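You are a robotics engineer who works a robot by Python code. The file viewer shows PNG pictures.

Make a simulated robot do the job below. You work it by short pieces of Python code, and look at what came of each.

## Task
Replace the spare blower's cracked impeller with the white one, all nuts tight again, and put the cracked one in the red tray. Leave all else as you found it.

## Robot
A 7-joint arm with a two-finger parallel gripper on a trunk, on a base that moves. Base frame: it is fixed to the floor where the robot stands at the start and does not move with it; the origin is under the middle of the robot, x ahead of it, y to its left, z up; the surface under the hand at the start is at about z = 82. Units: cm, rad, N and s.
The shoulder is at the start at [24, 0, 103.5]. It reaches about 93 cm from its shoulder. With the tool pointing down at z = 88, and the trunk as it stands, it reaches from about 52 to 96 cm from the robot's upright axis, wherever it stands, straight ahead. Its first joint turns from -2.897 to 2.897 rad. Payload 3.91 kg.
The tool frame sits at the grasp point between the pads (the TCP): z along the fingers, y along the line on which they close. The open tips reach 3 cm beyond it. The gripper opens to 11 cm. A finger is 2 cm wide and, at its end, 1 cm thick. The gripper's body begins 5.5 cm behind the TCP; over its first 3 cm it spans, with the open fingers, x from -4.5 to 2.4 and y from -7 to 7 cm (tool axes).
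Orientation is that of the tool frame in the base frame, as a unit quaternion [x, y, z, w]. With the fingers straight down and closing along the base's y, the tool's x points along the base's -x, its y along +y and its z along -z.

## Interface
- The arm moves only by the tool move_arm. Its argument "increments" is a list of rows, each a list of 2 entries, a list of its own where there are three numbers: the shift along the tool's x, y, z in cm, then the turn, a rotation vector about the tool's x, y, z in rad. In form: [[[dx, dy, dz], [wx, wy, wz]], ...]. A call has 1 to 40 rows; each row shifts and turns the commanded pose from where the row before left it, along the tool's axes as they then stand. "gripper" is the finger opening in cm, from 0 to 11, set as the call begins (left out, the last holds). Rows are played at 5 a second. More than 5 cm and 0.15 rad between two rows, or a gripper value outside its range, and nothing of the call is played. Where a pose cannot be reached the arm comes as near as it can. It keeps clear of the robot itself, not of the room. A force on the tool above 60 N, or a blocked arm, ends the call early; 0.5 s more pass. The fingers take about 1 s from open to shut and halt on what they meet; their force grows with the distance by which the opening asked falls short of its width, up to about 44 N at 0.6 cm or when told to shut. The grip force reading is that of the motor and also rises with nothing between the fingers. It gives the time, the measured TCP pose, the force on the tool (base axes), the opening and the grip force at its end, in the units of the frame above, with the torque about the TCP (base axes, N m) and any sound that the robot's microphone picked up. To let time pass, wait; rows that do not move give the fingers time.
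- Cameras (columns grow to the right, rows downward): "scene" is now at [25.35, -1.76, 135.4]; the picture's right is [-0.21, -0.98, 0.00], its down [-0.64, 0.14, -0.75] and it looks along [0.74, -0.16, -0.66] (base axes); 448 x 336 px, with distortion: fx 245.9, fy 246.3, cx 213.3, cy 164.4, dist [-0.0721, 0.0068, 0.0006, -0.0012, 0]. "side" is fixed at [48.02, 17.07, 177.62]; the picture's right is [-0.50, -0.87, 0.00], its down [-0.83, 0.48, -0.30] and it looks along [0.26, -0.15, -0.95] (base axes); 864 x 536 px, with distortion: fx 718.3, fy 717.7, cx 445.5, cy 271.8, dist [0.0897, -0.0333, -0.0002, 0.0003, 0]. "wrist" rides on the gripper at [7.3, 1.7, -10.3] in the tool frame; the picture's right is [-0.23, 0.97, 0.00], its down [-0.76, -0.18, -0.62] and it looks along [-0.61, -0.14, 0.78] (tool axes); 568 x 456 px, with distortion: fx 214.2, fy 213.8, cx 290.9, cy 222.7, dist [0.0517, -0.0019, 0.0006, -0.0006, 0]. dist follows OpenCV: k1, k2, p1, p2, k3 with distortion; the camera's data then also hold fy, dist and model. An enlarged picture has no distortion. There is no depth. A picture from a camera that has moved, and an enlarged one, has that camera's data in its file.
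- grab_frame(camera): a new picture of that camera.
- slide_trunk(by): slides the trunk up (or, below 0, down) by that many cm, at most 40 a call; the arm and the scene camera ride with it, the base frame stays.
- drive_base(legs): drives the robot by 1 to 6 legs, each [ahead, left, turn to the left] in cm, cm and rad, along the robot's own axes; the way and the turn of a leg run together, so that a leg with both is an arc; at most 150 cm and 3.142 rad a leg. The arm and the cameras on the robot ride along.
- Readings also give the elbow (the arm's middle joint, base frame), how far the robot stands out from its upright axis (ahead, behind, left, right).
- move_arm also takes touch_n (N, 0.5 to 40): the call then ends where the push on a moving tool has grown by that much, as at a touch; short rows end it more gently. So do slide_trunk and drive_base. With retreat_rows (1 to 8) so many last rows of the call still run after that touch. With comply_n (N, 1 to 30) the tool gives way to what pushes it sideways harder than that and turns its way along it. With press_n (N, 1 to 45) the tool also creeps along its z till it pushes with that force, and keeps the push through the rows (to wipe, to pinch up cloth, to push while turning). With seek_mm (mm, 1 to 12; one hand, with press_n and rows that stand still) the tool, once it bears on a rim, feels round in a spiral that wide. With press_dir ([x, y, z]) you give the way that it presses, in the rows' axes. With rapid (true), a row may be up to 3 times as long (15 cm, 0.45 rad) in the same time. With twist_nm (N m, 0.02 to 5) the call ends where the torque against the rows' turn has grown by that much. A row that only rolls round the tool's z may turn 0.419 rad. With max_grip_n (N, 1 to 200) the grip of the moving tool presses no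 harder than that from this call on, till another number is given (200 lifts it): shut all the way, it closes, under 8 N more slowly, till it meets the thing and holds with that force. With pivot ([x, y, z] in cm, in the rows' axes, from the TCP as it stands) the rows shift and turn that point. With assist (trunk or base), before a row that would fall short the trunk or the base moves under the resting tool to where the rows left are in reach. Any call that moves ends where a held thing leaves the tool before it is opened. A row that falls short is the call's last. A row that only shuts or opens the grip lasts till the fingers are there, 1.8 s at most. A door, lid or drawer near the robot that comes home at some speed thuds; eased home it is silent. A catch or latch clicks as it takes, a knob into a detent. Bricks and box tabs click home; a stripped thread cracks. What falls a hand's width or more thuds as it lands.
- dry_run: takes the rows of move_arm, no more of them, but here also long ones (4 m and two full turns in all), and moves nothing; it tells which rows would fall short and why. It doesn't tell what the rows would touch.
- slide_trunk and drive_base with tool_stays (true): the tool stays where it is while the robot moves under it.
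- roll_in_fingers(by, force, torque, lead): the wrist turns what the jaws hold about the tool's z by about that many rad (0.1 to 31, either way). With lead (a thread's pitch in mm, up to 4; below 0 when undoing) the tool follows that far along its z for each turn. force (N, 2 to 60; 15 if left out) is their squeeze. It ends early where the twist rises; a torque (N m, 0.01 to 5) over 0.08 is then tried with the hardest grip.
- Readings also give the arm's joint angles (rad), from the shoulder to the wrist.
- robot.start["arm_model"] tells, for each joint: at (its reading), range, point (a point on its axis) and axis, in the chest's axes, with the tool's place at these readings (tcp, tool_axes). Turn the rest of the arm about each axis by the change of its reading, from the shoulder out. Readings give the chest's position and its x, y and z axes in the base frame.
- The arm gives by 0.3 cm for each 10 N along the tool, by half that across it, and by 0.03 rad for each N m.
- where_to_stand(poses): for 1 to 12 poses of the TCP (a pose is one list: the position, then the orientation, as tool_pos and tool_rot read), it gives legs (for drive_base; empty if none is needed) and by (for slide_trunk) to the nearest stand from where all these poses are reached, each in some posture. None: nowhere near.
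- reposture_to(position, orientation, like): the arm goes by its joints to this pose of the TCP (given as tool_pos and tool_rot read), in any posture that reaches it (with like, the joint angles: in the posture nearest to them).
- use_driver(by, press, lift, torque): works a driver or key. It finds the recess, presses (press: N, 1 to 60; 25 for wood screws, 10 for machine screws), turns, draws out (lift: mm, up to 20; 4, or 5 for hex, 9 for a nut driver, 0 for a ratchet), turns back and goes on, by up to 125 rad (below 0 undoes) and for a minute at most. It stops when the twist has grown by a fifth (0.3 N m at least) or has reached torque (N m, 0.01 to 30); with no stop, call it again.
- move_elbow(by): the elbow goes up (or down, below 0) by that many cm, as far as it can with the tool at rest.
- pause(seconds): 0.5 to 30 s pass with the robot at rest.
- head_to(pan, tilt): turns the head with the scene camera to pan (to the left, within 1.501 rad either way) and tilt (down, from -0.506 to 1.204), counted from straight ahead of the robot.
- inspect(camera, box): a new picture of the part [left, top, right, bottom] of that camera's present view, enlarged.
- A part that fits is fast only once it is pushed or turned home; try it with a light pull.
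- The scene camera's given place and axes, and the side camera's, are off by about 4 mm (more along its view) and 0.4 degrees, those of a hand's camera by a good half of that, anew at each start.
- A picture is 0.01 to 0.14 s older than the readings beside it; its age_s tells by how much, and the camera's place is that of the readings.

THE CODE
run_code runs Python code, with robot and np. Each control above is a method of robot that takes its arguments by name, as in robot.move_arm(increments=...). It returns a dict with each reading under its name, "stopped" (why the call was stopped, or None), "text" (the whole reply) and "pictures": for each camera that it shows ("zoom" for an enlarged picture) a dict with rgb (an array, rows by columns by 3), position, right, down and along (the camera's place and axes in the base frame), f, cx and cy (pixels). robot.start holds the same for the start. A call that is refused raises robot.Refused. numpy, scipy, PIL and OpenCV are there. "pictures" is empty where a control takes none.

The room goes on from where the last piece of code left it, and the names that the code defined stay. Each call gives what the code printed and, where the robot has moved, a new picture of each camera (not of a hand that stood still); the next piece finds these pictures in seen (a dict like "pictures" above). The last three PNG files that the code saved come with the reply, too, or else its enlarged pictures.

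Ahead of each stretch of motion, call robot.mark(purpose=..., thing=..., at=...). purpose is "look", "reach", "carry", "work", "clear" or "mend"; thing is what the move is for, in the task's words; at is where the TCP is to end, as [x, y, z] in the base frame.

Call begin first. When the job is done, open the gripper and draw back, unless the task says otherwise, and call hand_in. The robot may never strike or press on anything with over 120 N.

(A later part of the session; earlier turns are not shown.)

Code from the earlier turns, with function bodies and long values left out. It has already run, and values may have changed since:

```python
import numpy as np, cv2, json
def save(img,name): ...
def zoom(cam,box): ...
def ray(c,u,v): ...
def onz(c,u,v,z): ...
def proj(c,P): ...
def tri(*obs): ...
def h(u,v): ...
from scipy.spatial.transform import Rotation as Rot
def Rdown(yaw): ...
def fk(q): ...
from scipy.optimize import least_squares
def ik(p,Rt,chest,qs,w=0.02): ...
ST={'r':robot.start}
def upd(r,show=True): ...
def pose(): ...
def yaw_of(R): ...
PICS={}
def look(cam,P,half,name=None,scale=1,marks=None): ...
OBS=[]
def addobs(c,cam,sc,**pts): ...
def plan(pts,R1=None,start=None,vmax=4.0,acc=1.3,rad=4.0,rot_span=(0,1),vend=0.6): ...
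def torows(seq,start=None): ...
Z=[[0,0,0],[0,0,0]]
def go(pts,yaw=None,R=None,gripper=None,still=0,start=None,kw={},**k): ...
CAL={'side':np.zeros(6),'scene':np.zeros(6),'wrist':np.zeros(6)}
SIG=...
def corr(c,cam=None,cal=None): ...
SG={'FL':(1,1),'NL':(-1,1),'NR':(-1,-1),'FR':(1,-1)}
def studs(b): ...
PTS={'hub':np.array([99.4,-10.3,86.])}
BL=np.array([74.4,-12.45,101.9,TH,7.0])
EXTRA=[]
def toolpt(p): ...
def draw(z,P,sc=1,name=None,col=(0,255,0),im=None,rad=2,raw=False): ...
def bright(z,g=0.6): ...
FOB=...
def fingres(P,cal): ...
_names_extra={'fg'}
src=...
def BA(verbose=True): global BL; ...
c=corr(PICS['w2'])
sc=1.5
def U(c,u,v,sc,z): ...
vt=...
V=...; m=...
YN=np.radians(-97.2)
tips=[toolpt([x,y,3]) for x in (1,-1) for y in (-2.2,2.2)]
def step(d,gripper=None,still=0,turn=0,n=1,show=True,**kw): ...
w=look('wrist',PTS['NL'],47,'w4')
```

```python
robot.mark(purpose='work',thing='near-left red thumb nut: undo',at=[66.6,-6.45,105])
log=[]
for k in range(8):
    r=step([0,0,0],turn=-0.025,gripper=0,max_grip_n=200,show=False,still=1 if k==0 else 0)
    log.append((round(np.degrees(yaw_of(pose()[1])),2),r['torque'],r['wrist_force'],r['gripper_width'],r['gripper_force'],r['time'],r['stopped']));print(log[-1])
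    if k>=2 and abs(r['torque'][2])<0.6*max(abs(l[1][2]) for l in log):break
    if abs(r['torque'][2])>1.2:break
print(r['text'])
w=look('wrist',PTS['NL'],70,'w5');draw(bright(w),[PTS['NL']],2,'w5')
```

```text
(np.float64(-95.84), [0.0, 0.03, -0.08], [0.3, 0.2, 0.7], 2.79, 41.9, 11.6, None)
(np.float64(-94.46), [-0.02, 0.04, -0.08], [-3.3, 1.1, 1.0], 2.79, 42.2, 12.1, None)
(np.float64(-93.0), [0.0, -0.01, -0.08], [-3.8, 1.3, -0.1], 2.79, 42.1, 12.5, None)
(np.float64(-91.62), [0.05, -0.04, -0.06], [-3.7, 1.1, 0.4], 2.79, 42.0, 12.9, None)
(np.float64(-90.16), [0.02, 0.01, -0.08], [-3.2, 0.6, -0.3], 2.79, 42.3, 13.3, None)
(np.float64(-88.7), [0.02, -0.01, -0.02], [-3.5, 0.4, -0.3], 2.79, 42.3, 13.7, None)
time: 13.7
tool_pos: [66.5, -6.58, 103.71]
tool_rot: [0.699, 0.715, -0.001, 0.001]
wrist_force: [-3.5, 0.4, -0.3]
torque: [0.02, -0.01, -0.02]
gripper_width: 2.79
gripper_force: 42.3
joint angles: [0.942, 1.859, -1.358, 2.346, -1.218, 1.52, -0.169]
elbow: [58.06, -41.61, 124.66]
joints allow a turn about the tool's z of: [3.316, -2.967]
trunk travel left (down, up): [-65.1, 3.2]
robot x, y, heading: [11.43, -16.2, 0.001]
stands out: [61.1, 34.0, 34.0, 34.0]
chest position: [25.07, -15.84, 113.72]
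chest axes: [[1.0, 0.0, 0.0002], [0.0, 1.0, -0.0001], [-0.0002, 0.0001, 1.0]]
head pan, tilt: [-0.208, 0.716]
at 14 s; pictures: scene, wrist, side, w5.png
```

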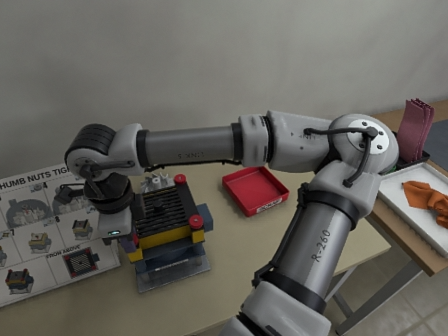

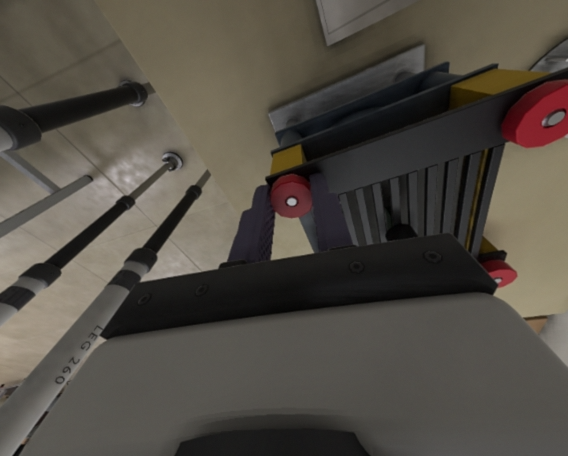

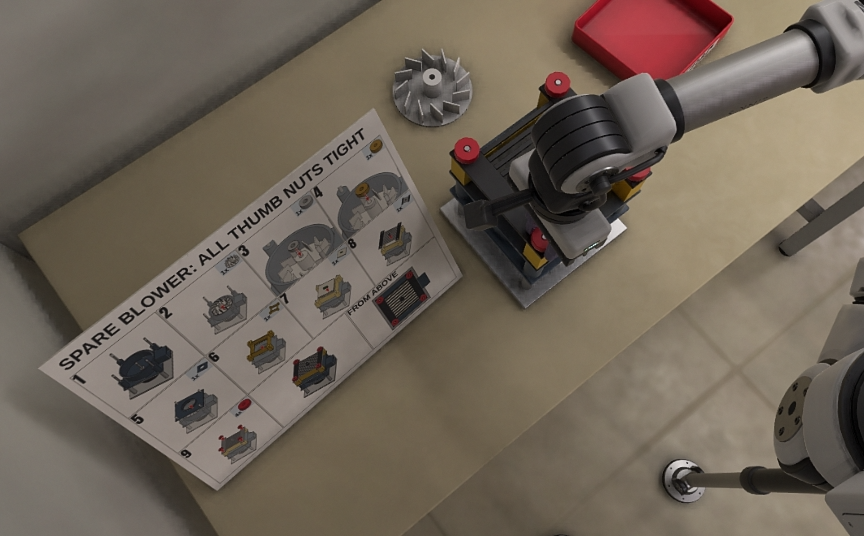

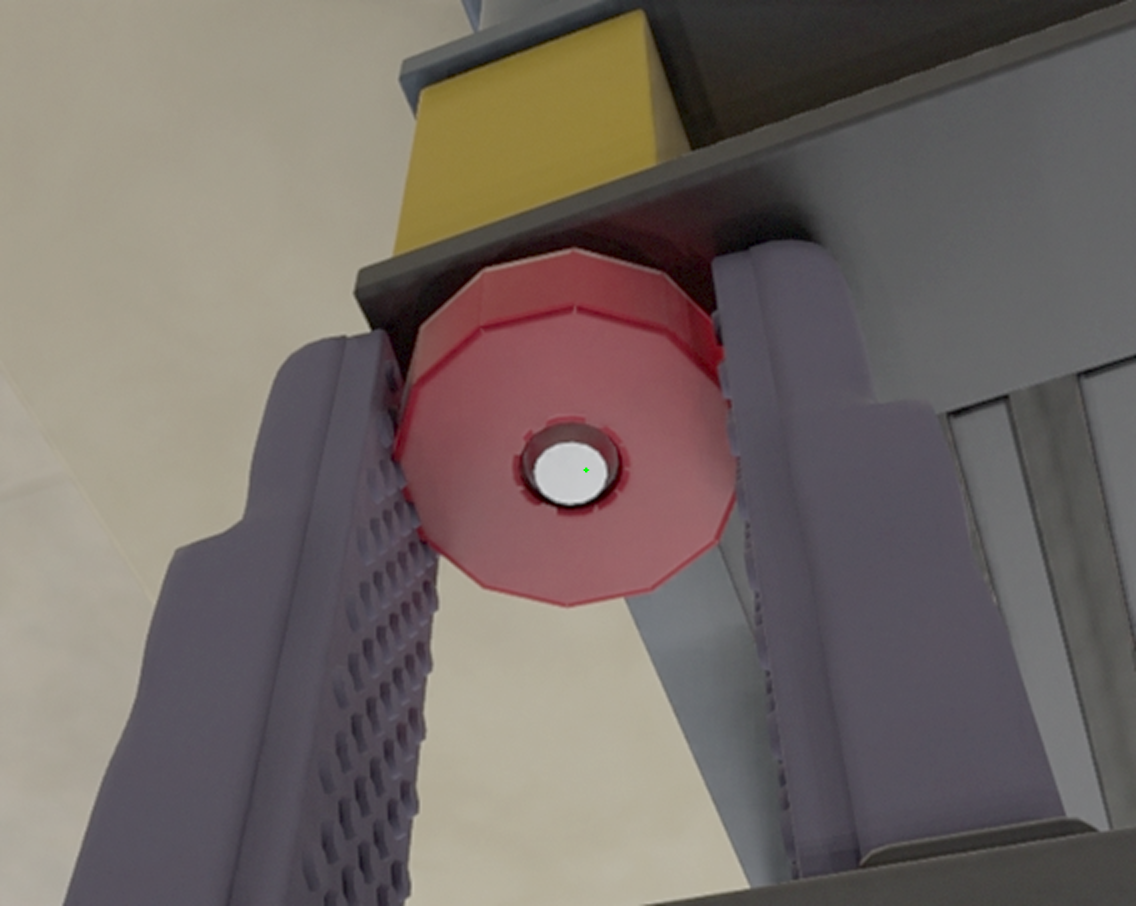

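```python
r=upd(robot.roll_in_fingers(by=-12.57,force=15,lead=-1.25));print(r['text'])
w=look('wrist',PTS['NL'],70,'w6');draw(bright(w),[PTS['NL']],2,'w6')
s=look('scene',PTS['NL'],37,'s6');draw(bright(s),[PTS['NL']],2,'s6')
```

```text
t=72.8 pos [ 66.53  -6.39 103.73] yaw -87.89 tilt [-0.32 -0.49] F [0.2, -0.4, 0.1] T [-0.03, -0.01, -0.02] w 4.31 gf 0.1 q7 -0.211  
   > mean force: [0.04, -0.21, -0.13]
   > fingers rolled: -12.566
   > strokes: 6
time: 72.8
tool_pos: [66.53, -6.39, 103.73]
tool_rot: [0.694, 0.72, -0.005, 0.001]
wrist_force: [0.2, -0.4, 0.1]
mean force: [0.04, -0.21, -0.13]
torque: [-0.03, -0.01, -0.02]
gripper_width: 4.31
gripper_force: 0.1
joint angles: [0.953, 1.934, -1.37, 2.337, -1.169, 1.468, -0.211]
elbow: [57.33, -40.92, 126.68]
trunk travel left (down, up): [-65.0, 3.3]
robot x, y, heading: [11.43, -16.2, 0.001]
stands out: [61.2, 34.0, 34.0, 34.0]
chest position: [25.13, -15.82, 113.54]
chest axes: [[1.0, 0.0, 0.0], [0.0, 1.0, 0.0], [0.0, 0.0, 1.0]]
head pan, tilt: [-0.208, 0.716]
fingers rolled: -12.566
strokes: 6
at 73 s; pictures: scene, wrist, side, w6.png, s6.png
```

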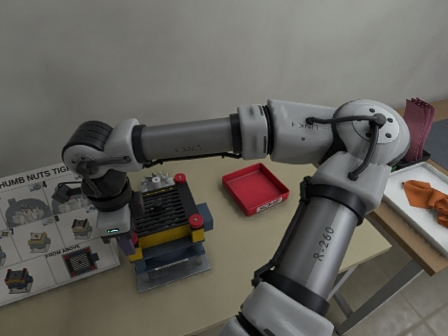

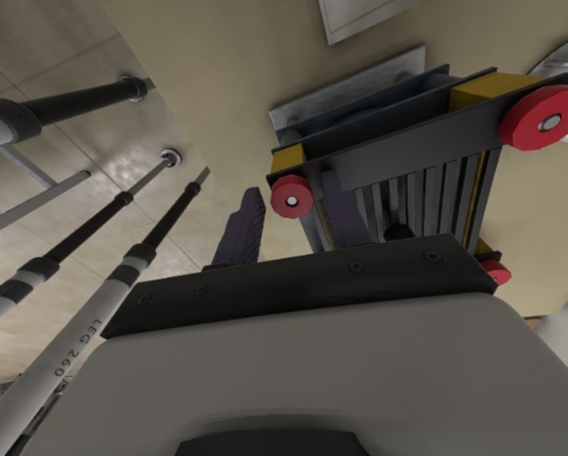

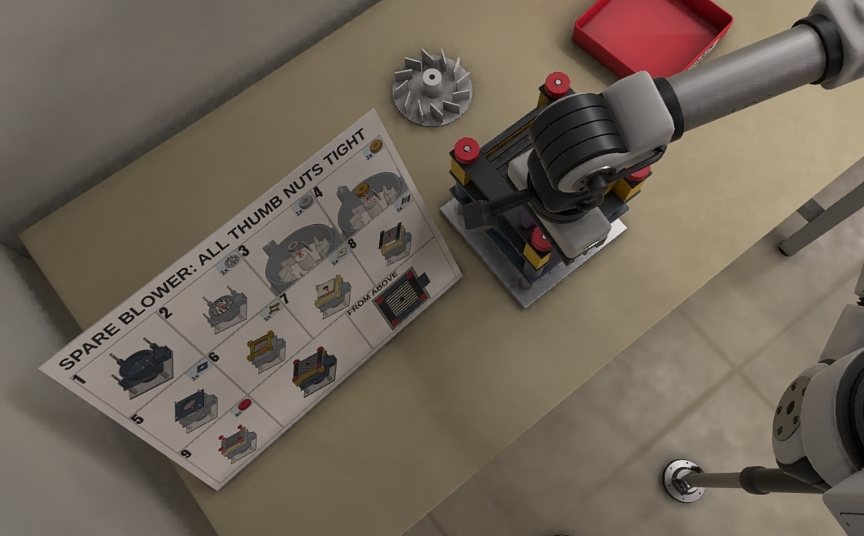

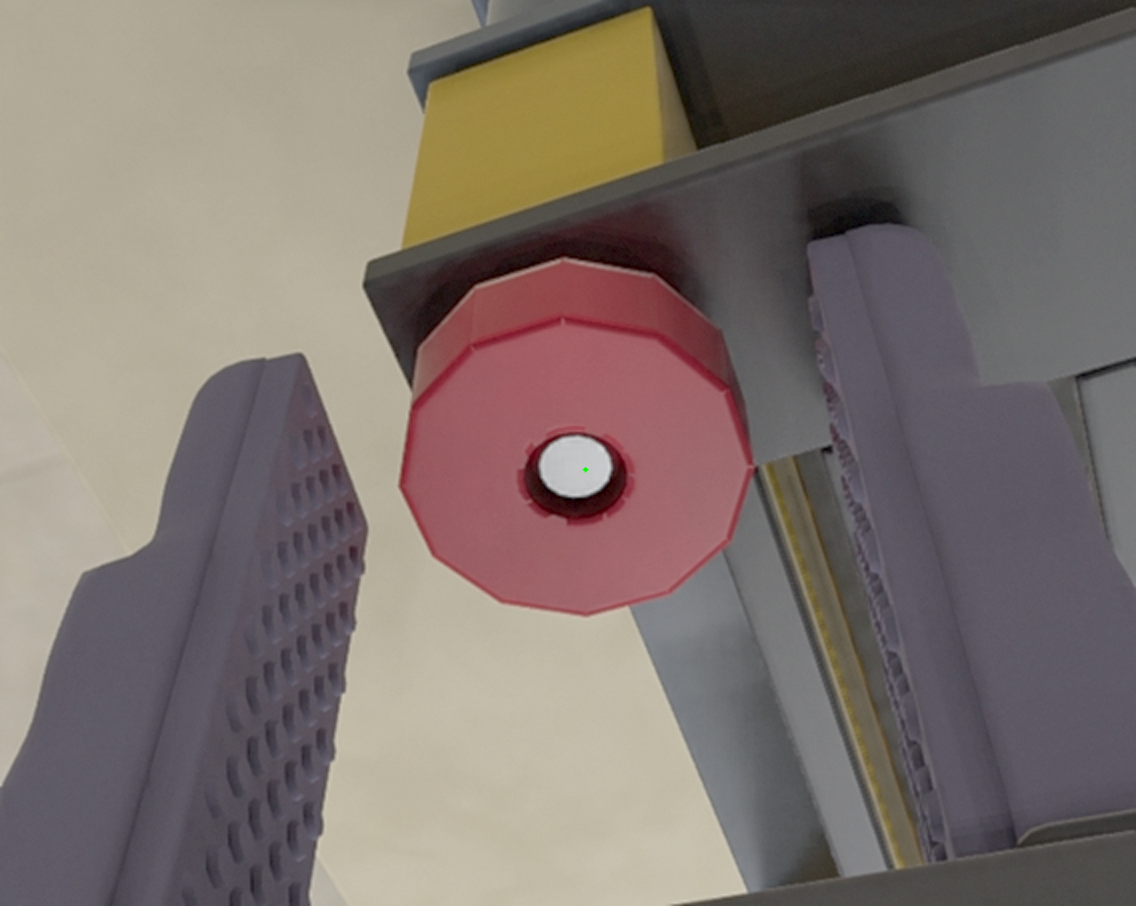

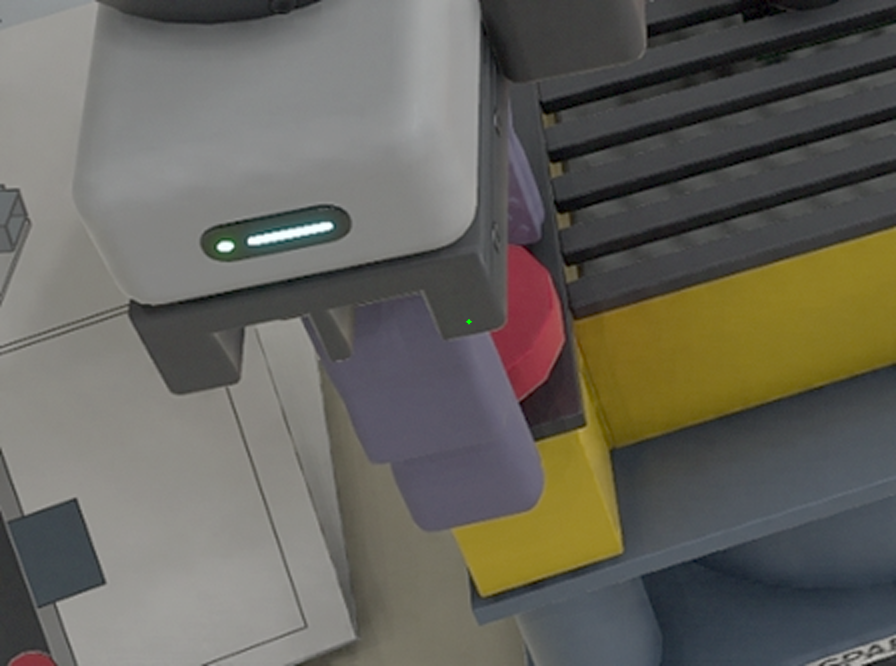

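```python
from scipy.spatial import ConvexHull
def redmask(rgb):
    a=rgb.astype(float);return ((a[...,0]-a[...,1])/(a.sum(2)+30)>0.16)&((a[...,0]-a[...,2])/(a.sum(2)+30)>0.12)&(a[...,1]<a[...,2]*1.35+6)
def prism(p,Rr=1.5,H=1.2,n=12):
    a=p[3]+np.arange(n)*2*np.pi/n;ring=np.c_[np.cos(a),np.sin(a),0*a]*Rr
    return np.r_[ring+p[:3],ring+p[:3]-[0,0,H]]
def polydist(Pq,poly):
    h_=poly[ConvexHull(poly).vertices];e=np.roll(h_,-1,0)-h_;n=np.c_[e[:,1],-e[:,0]];n/=np.linalg.norm(n,axis=1)[:,None]
    return np.max(np.einsum('ijk,jk->ij',Pq[:,None]-h_[None],n),axis=1)
def fitnut(z,P0,free='xy',mask=redmask,Rr=1.5,H=1.2,n=12,show=None):
    c=corr(z);m=mask(z['rgb']).astype(np.uint8);m=cv2.morphologyEx(m,cv2.MORPH_CLOSE,np.ones((5,5),np.uint8))
    cs=cv2.findContours(m,cv2.RETR_EXTERNAL,cv2.CHAIN_APPROX_NONE)[0];u=proj(c,P0)[0]
    cs=max(cs,key=lambda k:cv2.contourArea(k)*(1 if cv2.pointPolygonTest(cv2.convexHull(k),(float(u[0]),float(u[1])),True)>-40 else 0.001))[:,0].astype(float)
    idx={'xy':[0,1,3],'xyz':[0,1,2,3],'z':[2,3]}[free];best=None
    for a0 in (0,.17,.35):
        p=np.r_[P0,a0].astype(float)
        def f(x):
            p[idx]=x;return polydist(cs,proj(c,prism(p,Rr,H,n)))+.5
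        s=least_squares(f,p[idx].copy(),loss='cauchy',f_scale=1.5)
        if best is None or s.cost<best[0]:p[idx]=s.x;best=(s.cost,p.copy(),np.median(np.abs(s.fun)))
    if show:draw(bright(z),prism(best[1],Rr,H,n),1.5,show)
    p=best[1];p[3]%=2*np.pi/n
    return p,best[2]
for n in ('w3','w6'):
    p,e=fitnut(PICS[n],np.array([66.6,-6.46,101.7]),'xy');print(n,p[:3],np.degrees(p[3]),e)
    p,e=fitnut(PICS[n],np.array([66.6,-6.46,101.7]),'xyz');print(n,p[:3],np.degrees(p[3]),e)
def rollrows(ang,dz,lat=(0,0)):
    """roll about tool z by ang while shifting dz along tool z (down +) and lat in the base frame"""
    n=max(1,int(np.ceil(abs(ang)/0.41)));wts=np.ones(n)
    if n>3:
        n+=1;wts=np.ones(n);wts[0]=wts[-1]=.5
    wts/=wts.sum();R=pose()[1];rows=[]
    for k in wts:
        l=R.inv().apply([lat[0]*k,lat[1]*k,0])
        rows.append([[float(l[0]),float(l[1]),float(dz*k)],[0,0,float(ang*k)]]);R=R*Rot.from_rotvec([0,0,ang*k])
    return rows
def brief(r,tag=''):
    ST['r']=r;R=Rot.from_quat(r['tool_rot'])
    print(tag,'t=%.1f'%r['time'],np.array(r['tool_pos']),'yaw %.1f'%np.degrees(yaw_of(R)),'tilt',np.degrees(R.apply([0,0,1])[:2]).round(1),'F',r.get('mean force',r['wrist_force']),'T',r['torque'],'w',r['gripper_width'],'q7',r['joint angles'][6],'elb',np.round(r['elbow']),r['stopped'] or '',*[l for l in r['text'].split('\n') if 'sound' in l or 'heard' in l or 'microph' in l])
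    return r
```

```text
w3 [ 66.554  -6.584 101.7  ] 9.353828732926669 0.6580669064283171
w3 [ 66.558  -6.575 101.715] 9.287724114351432 0.6629406706576966
w6 [ 66.47   -6.686 101.7  ] 20.73321374598451 1.5414035730725253
w6 [ 66.501  -6.504 101.95 ] 22.5680723296745 0.7114937983105971
at 73 s; pictures: none, as the robot has not moved
```

```python
STK=np.radians(300);PITCH=0.125
def back(ang,dz=0,lat=(0,0),w=4.0,first=True):
    return brief(robot.move_arm(increments=([Z] if first else [])+rollrows(ang,dz,lat),gripper=w),' back')
def turn(ang,dz,still=2,grip=15,first=True,**kw):
    return brief(robot.move_arm(increments=([Z] if first else [])+rollrows(ang,dz)+[Z]*still,gripper=0,max_grip_n=grip,**kw),' TURN')
tot={'NL':734.7}
back(np.radians(-87.9+260),dz=-0.15,first=False)
for k in range(2):
    r=turn(-STK,-(PITCH*5/6+0.1));tot['NL']+=300
    w=look('wrist',PTS['NL'],70,'w7_%d'%k,1.5)
    p,e=fitnut(w,np.array([66.6,-6.46,102.1]),'xyz');print('   nut',p[:3],np.degrees(p[3]),e,tot)
    if k==0: back(STK,0.1)
```

```text
back t=75.1 [ 66.55  -6.39 103.94] yaw 100.0 tilt [-0.  -0.6] F [0.5, 0.1, -0.2] T [-0.03, 0.02, 0.0] w 4.03 q7 2.786 elb [ 57. -41. 127.] 
 TURN t=79.8 [ 66.53  -6.53 104.  ] yaw 40.3 tilt [ 0.1 -0.5] F [3.12, -0.19, -2.58] T [-0.01, -0.05, 0.0] w 2.81 q7 -2.36 elb [ 60. -42. 119.] 
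   nut [ 66.75   -6.399 102.052] 22.12312598871358 1.219110811600042 {'NL': 1034.7}
 back t=83.9 [ 66.5   -6.52 103.95] yaw 100.0 tilt [-0.1 -0.5] F [0.1, 0.0, -1.5] T [0.02, 0.0, -0.02] w 4.02 q7 2.779 elb [ 57. -41. 128.] 
 TURN t=88.8 [ 66.42  -6.56 104.35] yaw 40.2 tilt [ 0.  -0.4] F [0.62, 0.11, 0.05] T [0.05, -0.04, 0.01] w 2.93 q7 -2.363 elb [ 60. -41. 120.] 
   nut [ 66.767  -6.492 102.325] 24.0995814737393 1.1029643368280961 {'NL': 1334.7}
at 89 s; pictures: scene, wrist, side, w7_0.png, w7_1.png
```

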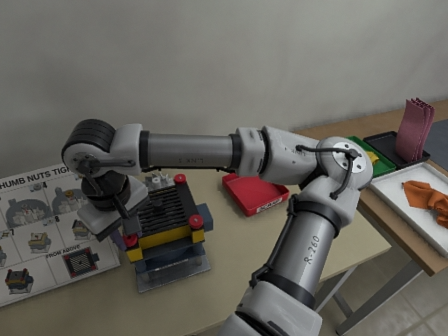

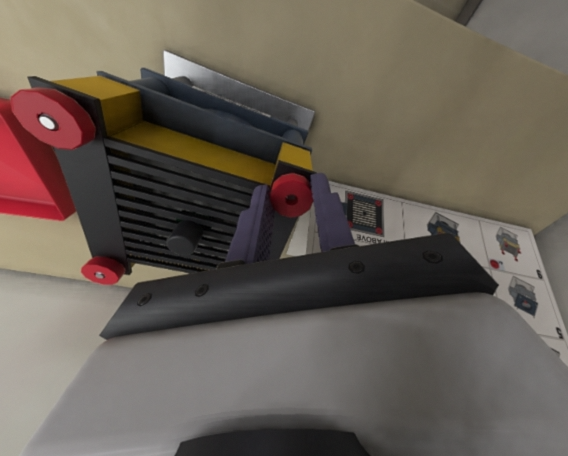

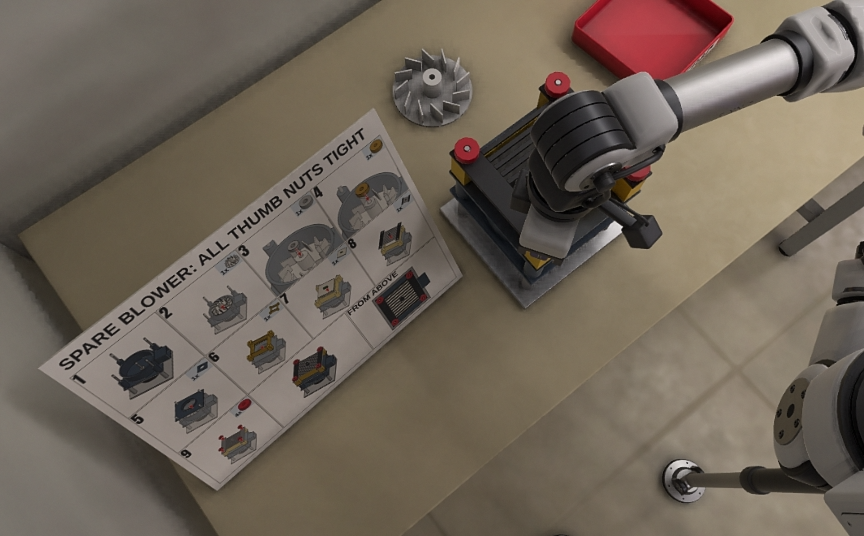

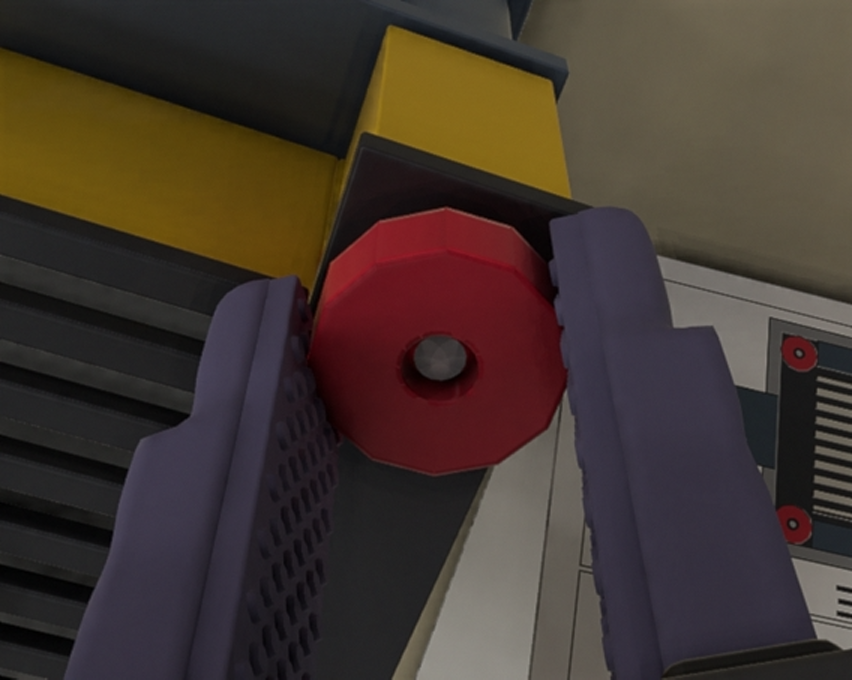

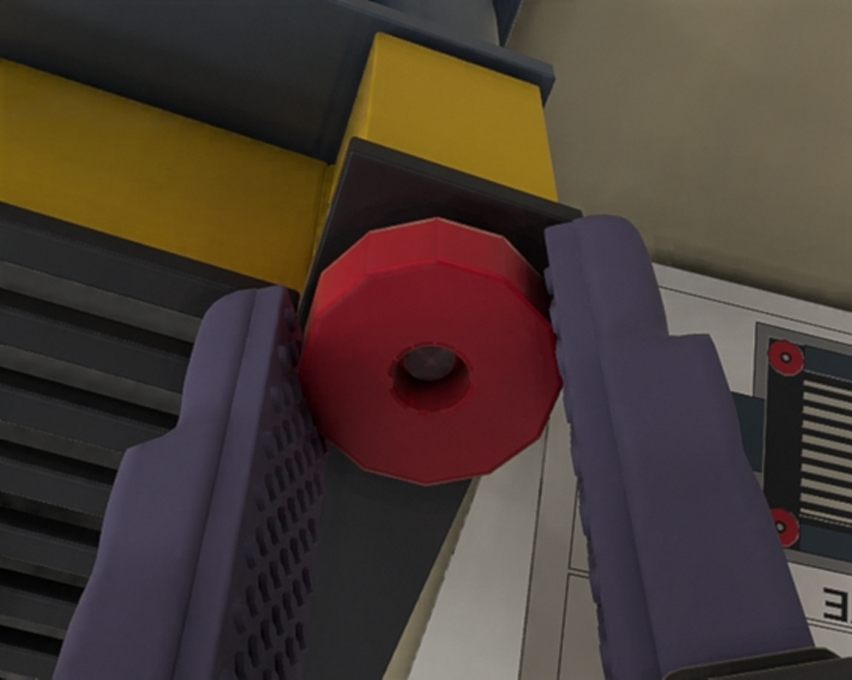

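```python
robot.mark(purpose='carry',thing='near-left red thumb nut',at=[63.5,6,85.2])
r=step([0,0,1.8],n=4,touch_n=5)
w=look('wrist',PTS['NL']+[0,0,.8],70,'w8',1.5)
p,e=fitnut(w,np.array([66.6,-6.46,104.1]),'xyz');print('   nut',p[:3],np.degrees(p[3]),e)
s=look('scene',PTS['NL'],37,'s8',2)
```

```text
t=90.0 pos [ 66.65  -6.64 106.05] yaw 39.99 tilt [ 0.12 -0.32] F [-0.3, 0.7, -0.4] T [0.02, 0.01, -0.02] w 2.93 gf 12.8 q7 -2.367  
   > joints allow a turn about the tool's z of: [5.585, -0.698]
   moved [ 0.23 -0.08  1.7 ]
   nut [ 66.73   -6.556 104.066] 24.83465226379084 1.0482812525909508
at 90 s; pictures: scene, wrist, side, w8.png, s8.png
```

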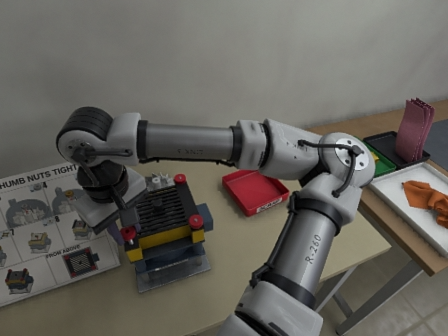

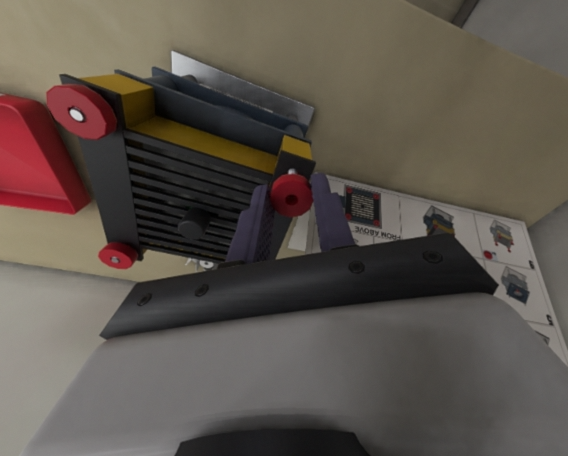

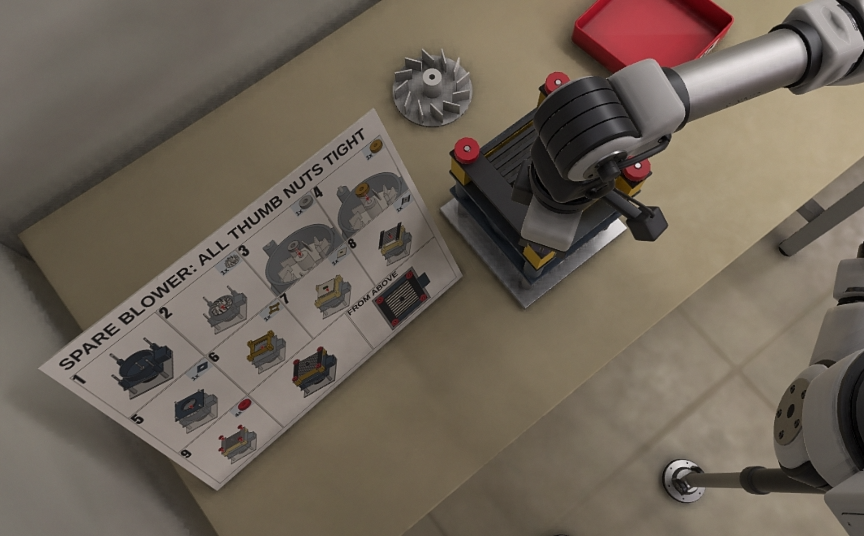

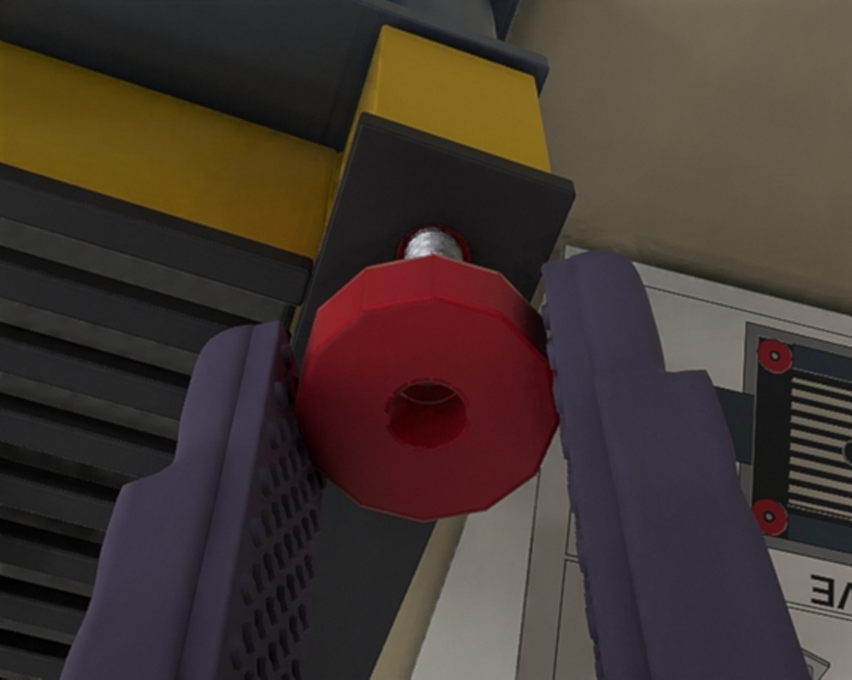

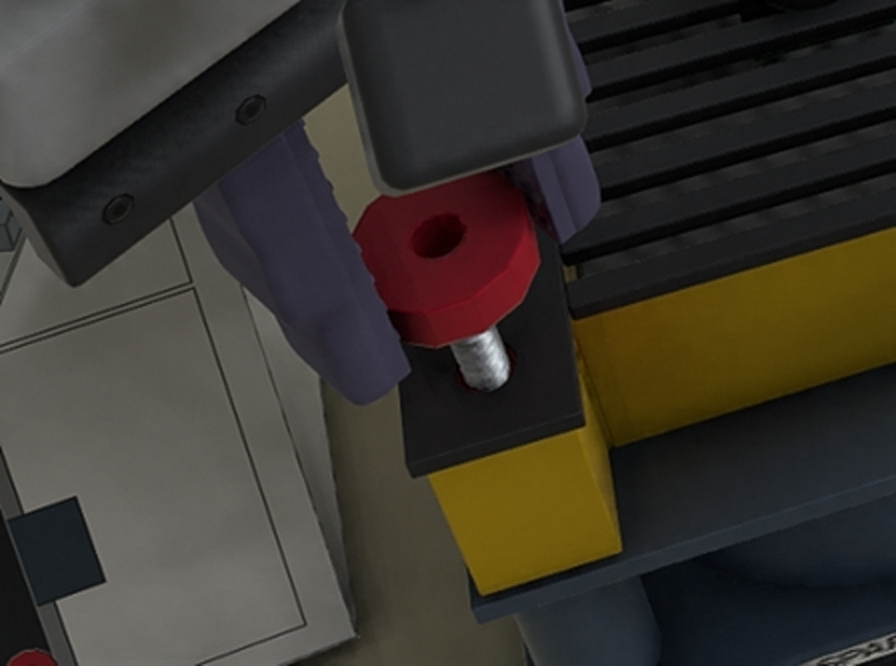

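```python
def yawu():
    y=np.degrees(yaw_of(pose()[1]));ref=-97-np.degrees(ST['r']['joint angles'][6])
    return y+360*np.round((ref-y)/360)
def path_rows(pts,yaw=None,fix=True,vmax=4.0,acc=1.3,rad=4.0,rot_span=(0,1),vend=0.6,rrate=0.3,tilt=None):
    p0,R0=pose();y0=yawu();ang=0 if yaw is None else np.radians(yaw-y0)
    W=[p0]+[np.array(p,float) for p in pts];D=[W[0]]
    for i in range(1,len(W)-1):
        a,b,c=W[i-1],W[i],W[i+1];la,lc=np.linalg.norm(a-b),np.linalg.norm(c-b)
        if la<1e-6 or lc<1e-6: continue
        rr=rad[i-1] if hasattr(rad,'__len__') else rad
        ra=min(rr,la*(.5 if i>1 else 1));rc=min(rr,lc*(.5 if i<len(W)-2 else 1))
        A=b+(a-b)/la*ra;Cc=b+(c-b)/lc*rc
        for t in np.linspace(0,1,12): D.append((1-t)**2*A+2*t*(1-t)*b+t*t*Cc)
    D.append(W[-1]);D=np.array(D)
    s=np.r_[0,np.cumsum(np.linalg.norm(np.diff(D,axis=0),axis=1))];L=max(s[-1],1e-4)
    g=np.linspace(0,L,600)
    v=np.minimum(vmax,np.minimum(np.sqrt(vend**2+2*acc*g),np.sqrt(vend**2+1.4*acc*(L-g))))
    if abs(ang)>1e-3:
        m=(g/L>=rot_span[0]-.02)&(g/L<=rot_span[1]+.02);v[m]=np.minimum(v[m],rrate*L*(rot_span[1]-rot_span[0])/abs(ang))
    t=np.r_[0,np.cumsum(np.diff(g)/((v[1:]+v[:-1])/2))];n=max(1,int(np.ceil(t[-1])))
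    Rt=Rdown(np.radians(y0))
    if tilt is not None: Rt=Rot.from_rotvec(tilt)*Rt
    fixv=(R0.inv()*Rt).as_rotvec() if fix else np.zeros(3)
    rows=[];p,R,a0=p0,R0,0;done=not fix
    for k in range(1,n+1):
        x=np.interp(t[-1]*k/n,t,g);q=np.array([np.interp(x,s,D[:,j]) for j in range(3)])
        a=ang*np.clip((x/L-rot_span[0])/(rot_span[1]-rot_span[0]),0,1);rv=np.array([0,0,-(a-a0)]);a0=a
        if not done and (abs(rv[2])<.13 or k==1):
            if abs(rv[2])>.13: a0-= (abs(rv[2])-.13)*np.sign(ang);rv[2]=.13*np.sign(rv[2])
            rv=(Rot.from_rotvec(fixv)*Rot.from_rotvec(rv)).as_rotvec();done=True
        rows.append([[float(x) for x in R.inv().apply(q-p)],[float(x) for x in rv]]);p=q;R=R*Rot.from_rotvec(rv)
    return rows
def mv(pts,yaw=None,gripper=None,still=0,pre=0,kw={},dry=False,**k):
    rows=[Z]*pre+path_rows(pts,yaw,**k)+[Z]*still
    if dry:
        print(len(rows),robot.dry_run(increments=rows)['text'][:500]);return
    a=dict(kw)
    if gripper is not None:a['gripper']=gripper
    r=upd(robot.move_arm(increments=rows,**a));print('   rows',len(rows),'err',np.array(r['tool_pos'])-pts[-1],'joints',r['joint angles'],'elbow',r['elbow'])
    return r
NP={'NL':[63.6,6.0],'FL':[62.8,11.0],'FR':[62.0,16.0],'NR':[56.5,10.0]}
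P=NP['NL']
path=[[66.0,-5,107],[P[0],P[1],105],[P[0],P[1],86.5]]
mv(path,yaw=-82,dry=True,rad=[2,8],rot_span=(0,.8))
r=mv(path,yaw=-82,rad=[2,8],rot_span=(0,.8))
r=step([0,0,-2],n=8,touch_n=2.5)
w=look('wrist',toolpt([0,0,2.5]),70,'w9',1.5)
```

```text
11 every row is in reach
Traceback (most recent call last):
  File "code21", line 45, in <module>
    r=mv(path,yaw=-82,rad=[2,8],rot_span=(0,.8))
  File "code21", line 39, in mv
    r=upd(robot.move_arm(increments=rows,**a));print('   rows',len(rows),'err',np.array(r['tool_pos'])-pts[-1],'joints',r['joint angles'],'elbow',r['elbow'])
          ~~~~~~~~~~~~~~^^^^^^^^^^^^^^^^^^^^^
Refused: row 2 steps farther than a row can; nothing moved
at 90 s; pictures: scene, wrist, side
```

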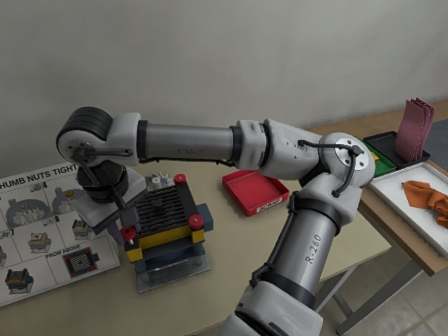

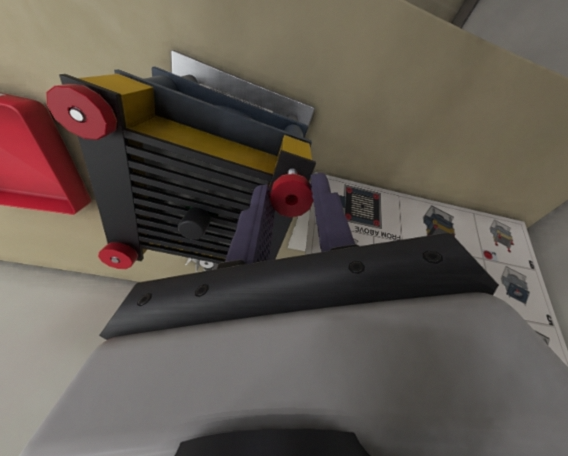

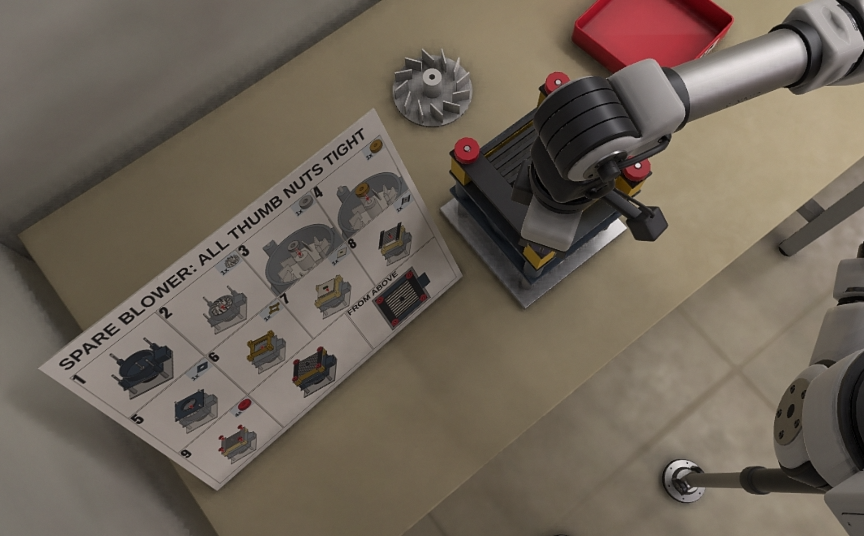

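```python
path_rows.__defaults__=(None,True,4.0,1.3,4.0,(0,1),0.6,0.14,None)
r=mv(path,yaw=-82,rad=[2,8],rot_span=(0,.95))
r=step([0,0,-2],n=8,touch_n=2.5)
w=look('wrist',toolpt([0,0,2.5]),70,'w9',1.5)
```

```text
t=93.9 pos [63.35  6.19 86.66] yaw -81.72 tilt [-0.31 -0.19] F [0.6, 0.3, 0.0] T [-0.04, -0.01, 0.01] w 2.93 gf 13.1 q7 0.119  
   > joints allow a turn about the tool's z of: [2.793, -2.967]
   rows 17 err [-0.25  0.19  0.16] joints [0.407, 1.796, -1.885, 2.276, -1.588, 1.189, 0.119] elbow [69.05, -26.99, 120.53]
t=95.8 pos [63.45  6.11 85.01] yaw -81.56 tilt [-0.39 -0.27] F [-0.3, 0.5, 0.3] T [0.0, -0.01, 0.0] w 2.93 gf 13.0 q7 0.124 STOP stopped in row 7: the force on the tool changed by as much as was asked; the commanded pose now lies on the row's line, as far along as the tool got
   > joints allow a turn about the tool's z of: [2.793, -3.142]
   > stopped in row 7: the force on the tool changed by as much as was asked; the commanded pose now lies on the row's line, as far along as the tool got
   moved [ 0.1  -0.08 -1.65]
at 96 s; pictures: scene, wrist, side, w9.png
```

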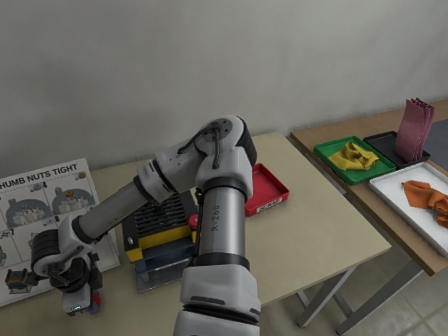

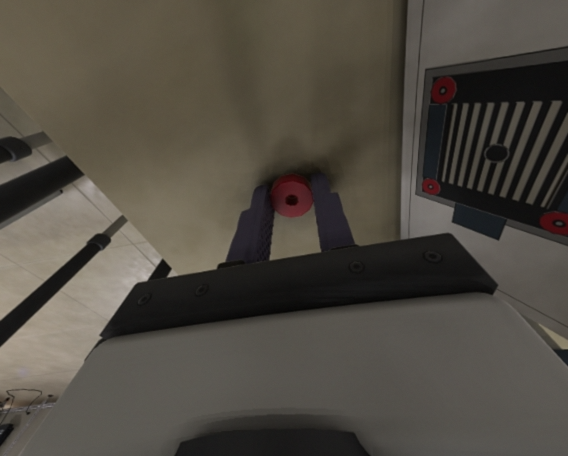

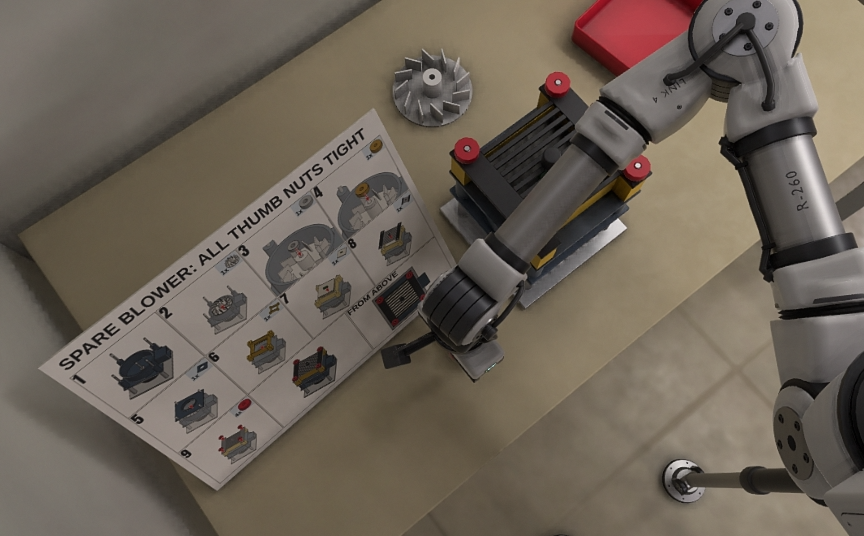

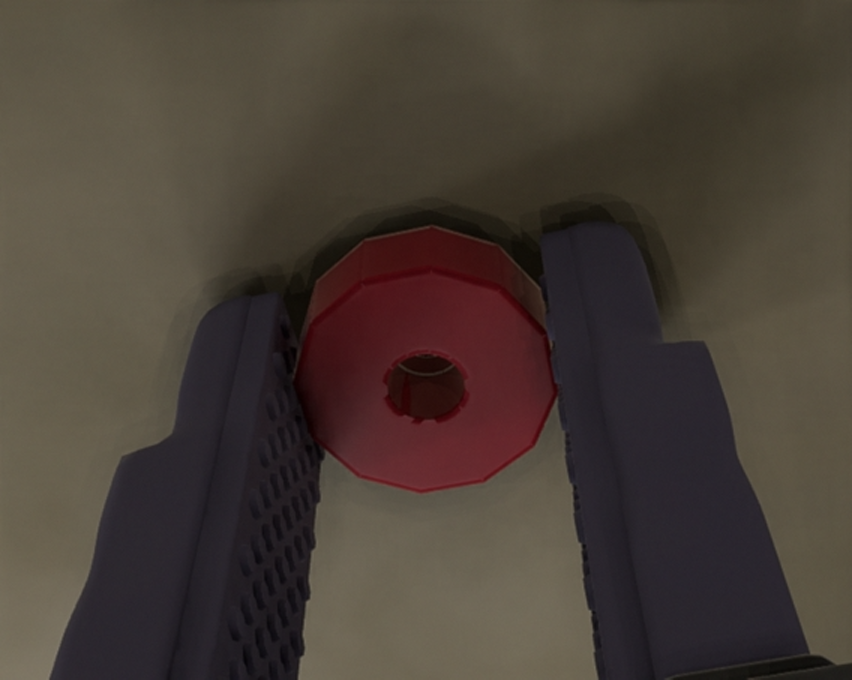

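```python
addobs(PICS['w4'],'wrist',1.5,NL=(439,369));addobs(PICS['w6'],'wrist',2,NL=(575,466));addobs(PICS['w7_0'],'wrist',1.5,NL=(439,357))
src=src.replace("sg=np.hypot(0.02,dist*(0.0012 if cam!='side' else 0.0004))","sg=np.hypot(0.055 if cam=='wrist' else 0.02,dist*(0.0012 if cam!='side' else 0.0004))");exec(src)
BA(1)
PUT={}
PUT['NL']=(pose()[0].copy(),yawu(),fitnut(PICS['w9'],toolpt([0,0,2.0]),'xy')[0]);print(PUT)
robot.mark(purpose='clear',thing='near-left red thumb nut',at=[63.5,6,92])
step([0,0,0],gripper=4.4)
robot.mark(purpose='reach',thing='far-left red thumb nut',at=list(PTS['FL'][:2])+[103.7])
F=PTS['FL'];p=pose()[0]
path=[[p[0],p[1],108],[F[0],F[1],109],[F[0],F[1],106]]
r=mv(path,yaw=-235,rad=[8,3],rot_span=(0.12,1))
w=look('wrist',F,70,'w10',1.5)
p,e=fitnut(w,F-[0,0,.25],'xy',show='w10');print('   nut',p[:3],np.degrees(p[3]),e)
```

```text
cost 29.20010632926813 blower [ 74.484 -12.381 102.01 ] 8.133817396651102 6.992566185504119 sd [0.041 0.041 0.089 0.003 0.02 ]
side [ 0.02  0.04 -0.34] [ 0.143 -0.057  0.195] sd [0.251 0.24  0.284]
scene [-0.173  0.217  0.016] [ 0.202 -0.132 -0.136] sd [0.193 0.163 0.134]
wrist [-0.119 -0.015 -0.52 ] [ 0.308 -0.162  0.454] sd [0.034 0.047 0.092]
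FL [ 80.417  -4.469 102.01 ]
NL [ 66.572  -6.448 102.01 ]
NR [ 68.551 -20.292 102.01 ]
FR [ 82.395 -18.314 102.01 ]
fg [0.98  0.098 3.007]
hub [ 99.58  -10.402  86.215]
{'NL': (array([63.45,  6.11, 85.01]), np.float64(-81.56235109509302), array([63.262,  5.896, 83.01 ,  0.405]))}
t=96.6 pos [63.45  6.11 85.01] yaw -81.56 tilt [-0.39 -0.27] F [0.1, -0.5, -0.1] T [0.02, -0.01, 0.04] w 4.43 gf 0.1 q7 0.124  
   > mean force: [-0.1, 0.18, 0.12]
   > joints allow a turn about the tool's z of: [2.793, -3.142]
   moved [0. 0. 0.]
t=101.7 pos [ 80.21  -4.56 106.13] yaw 124.87 tilt [0.   0.26] F [-0.2, 0.5, -0.7] T [-0.01, 0.0, 0.04] w 4.43 gf 0.0 q7 2.105  
   > joints allow a turn about the tool's z of: [0.873, -5.061]
   rows 23 err [-0.207 -0.091  0.13 ] joints [0.742, 1.925, -1.487, 1.876, -1.206, 1.539, 2.105] elbow [62.39, -36.1, 126.19]
   nut [ 80.521  -4.288 101.76 ] 7.347397640935465 0.8471012063508176
at 102 s; pictures: scene, wrist, side, w10.png
```

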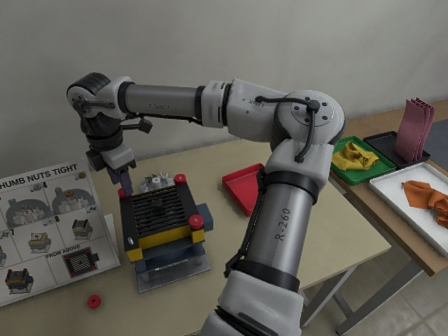

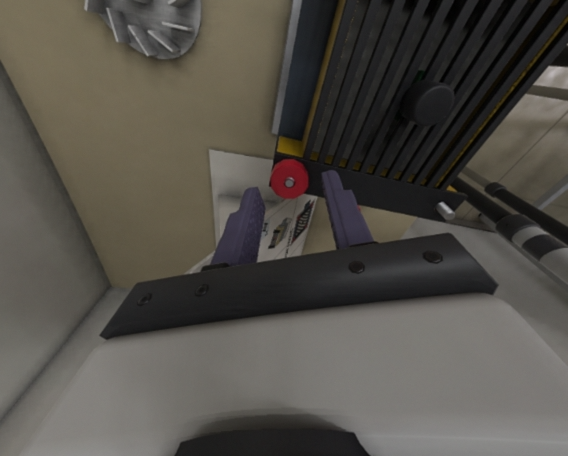

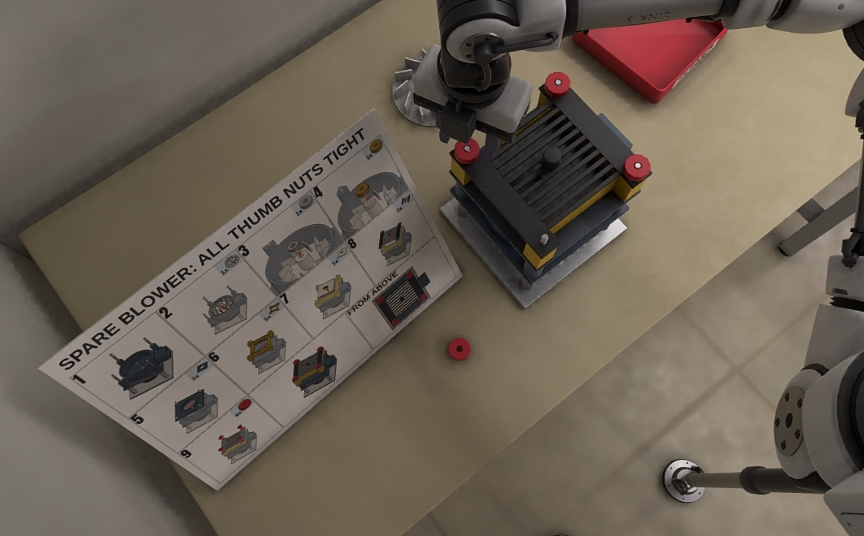

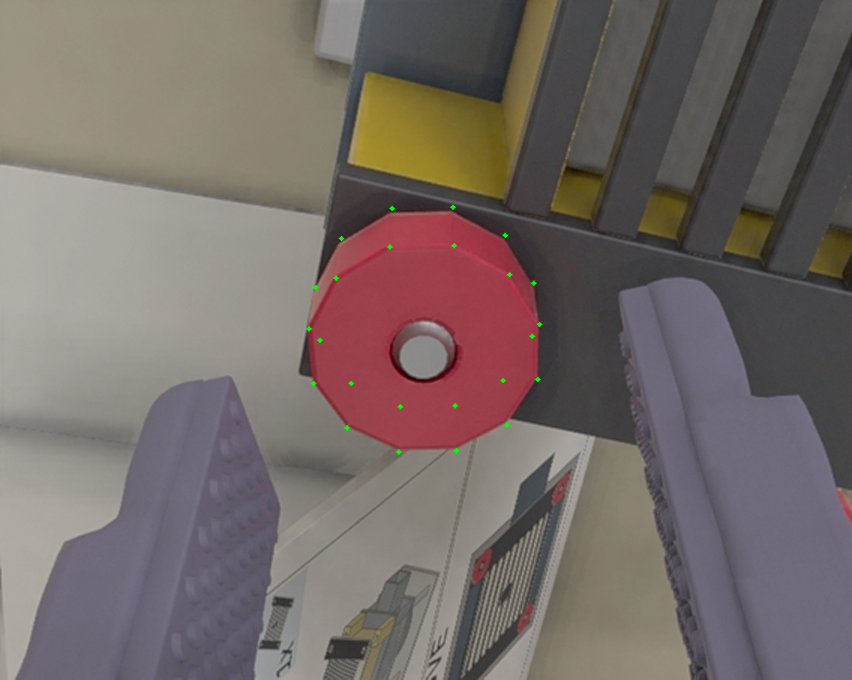

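```python
w=PICS['w10'];c=corr(w)
for z in (101.8,102.0,102.2):print(z,U(c,424,357,1.5,z))
print(pose()[0])
p,e=fitnut(w,F-[0,0,.25],'xyz');print(p,e)
p,e=fitnut(w,F-[0,0,.25],'xy',Rr=1.48,H=1.1);print(p,e)
w2=look('wrist',PTS['NL'],47,'w10b',1.5);draw(bright(w2),[PTS['NL']],1.5,'w10b')
d=look('side',F,72,'d10');draw(bright(d),[toolpt([x,y,3]) for x in (1,-1) for y in (-2.3,2.3)]+[F],1,'d10')
p,e=fitnut(PICS['w9'],PICS['w9']['tp']-[0,0,2],'xy',show='w9');print(p,e)
```

```text
101.8 [ 80.518  -4.265 101.8  ]
102.0 [ 80.556  -4.364 102.   ]
102.2 [ 80.593  -4.464 102.2  ]
[ 80.21  -4.56 106.13]
[ 80.509  -4.259 101.697   0.126] 0.7337981790878523
[ 80.525  -4.315 101.76    0.128] 1.0858842007723752
[63.262  5.896 83.01   0.405] 0.81674017324801
at 102 s; pictures: w10b.png, d10.png, w9.png
```

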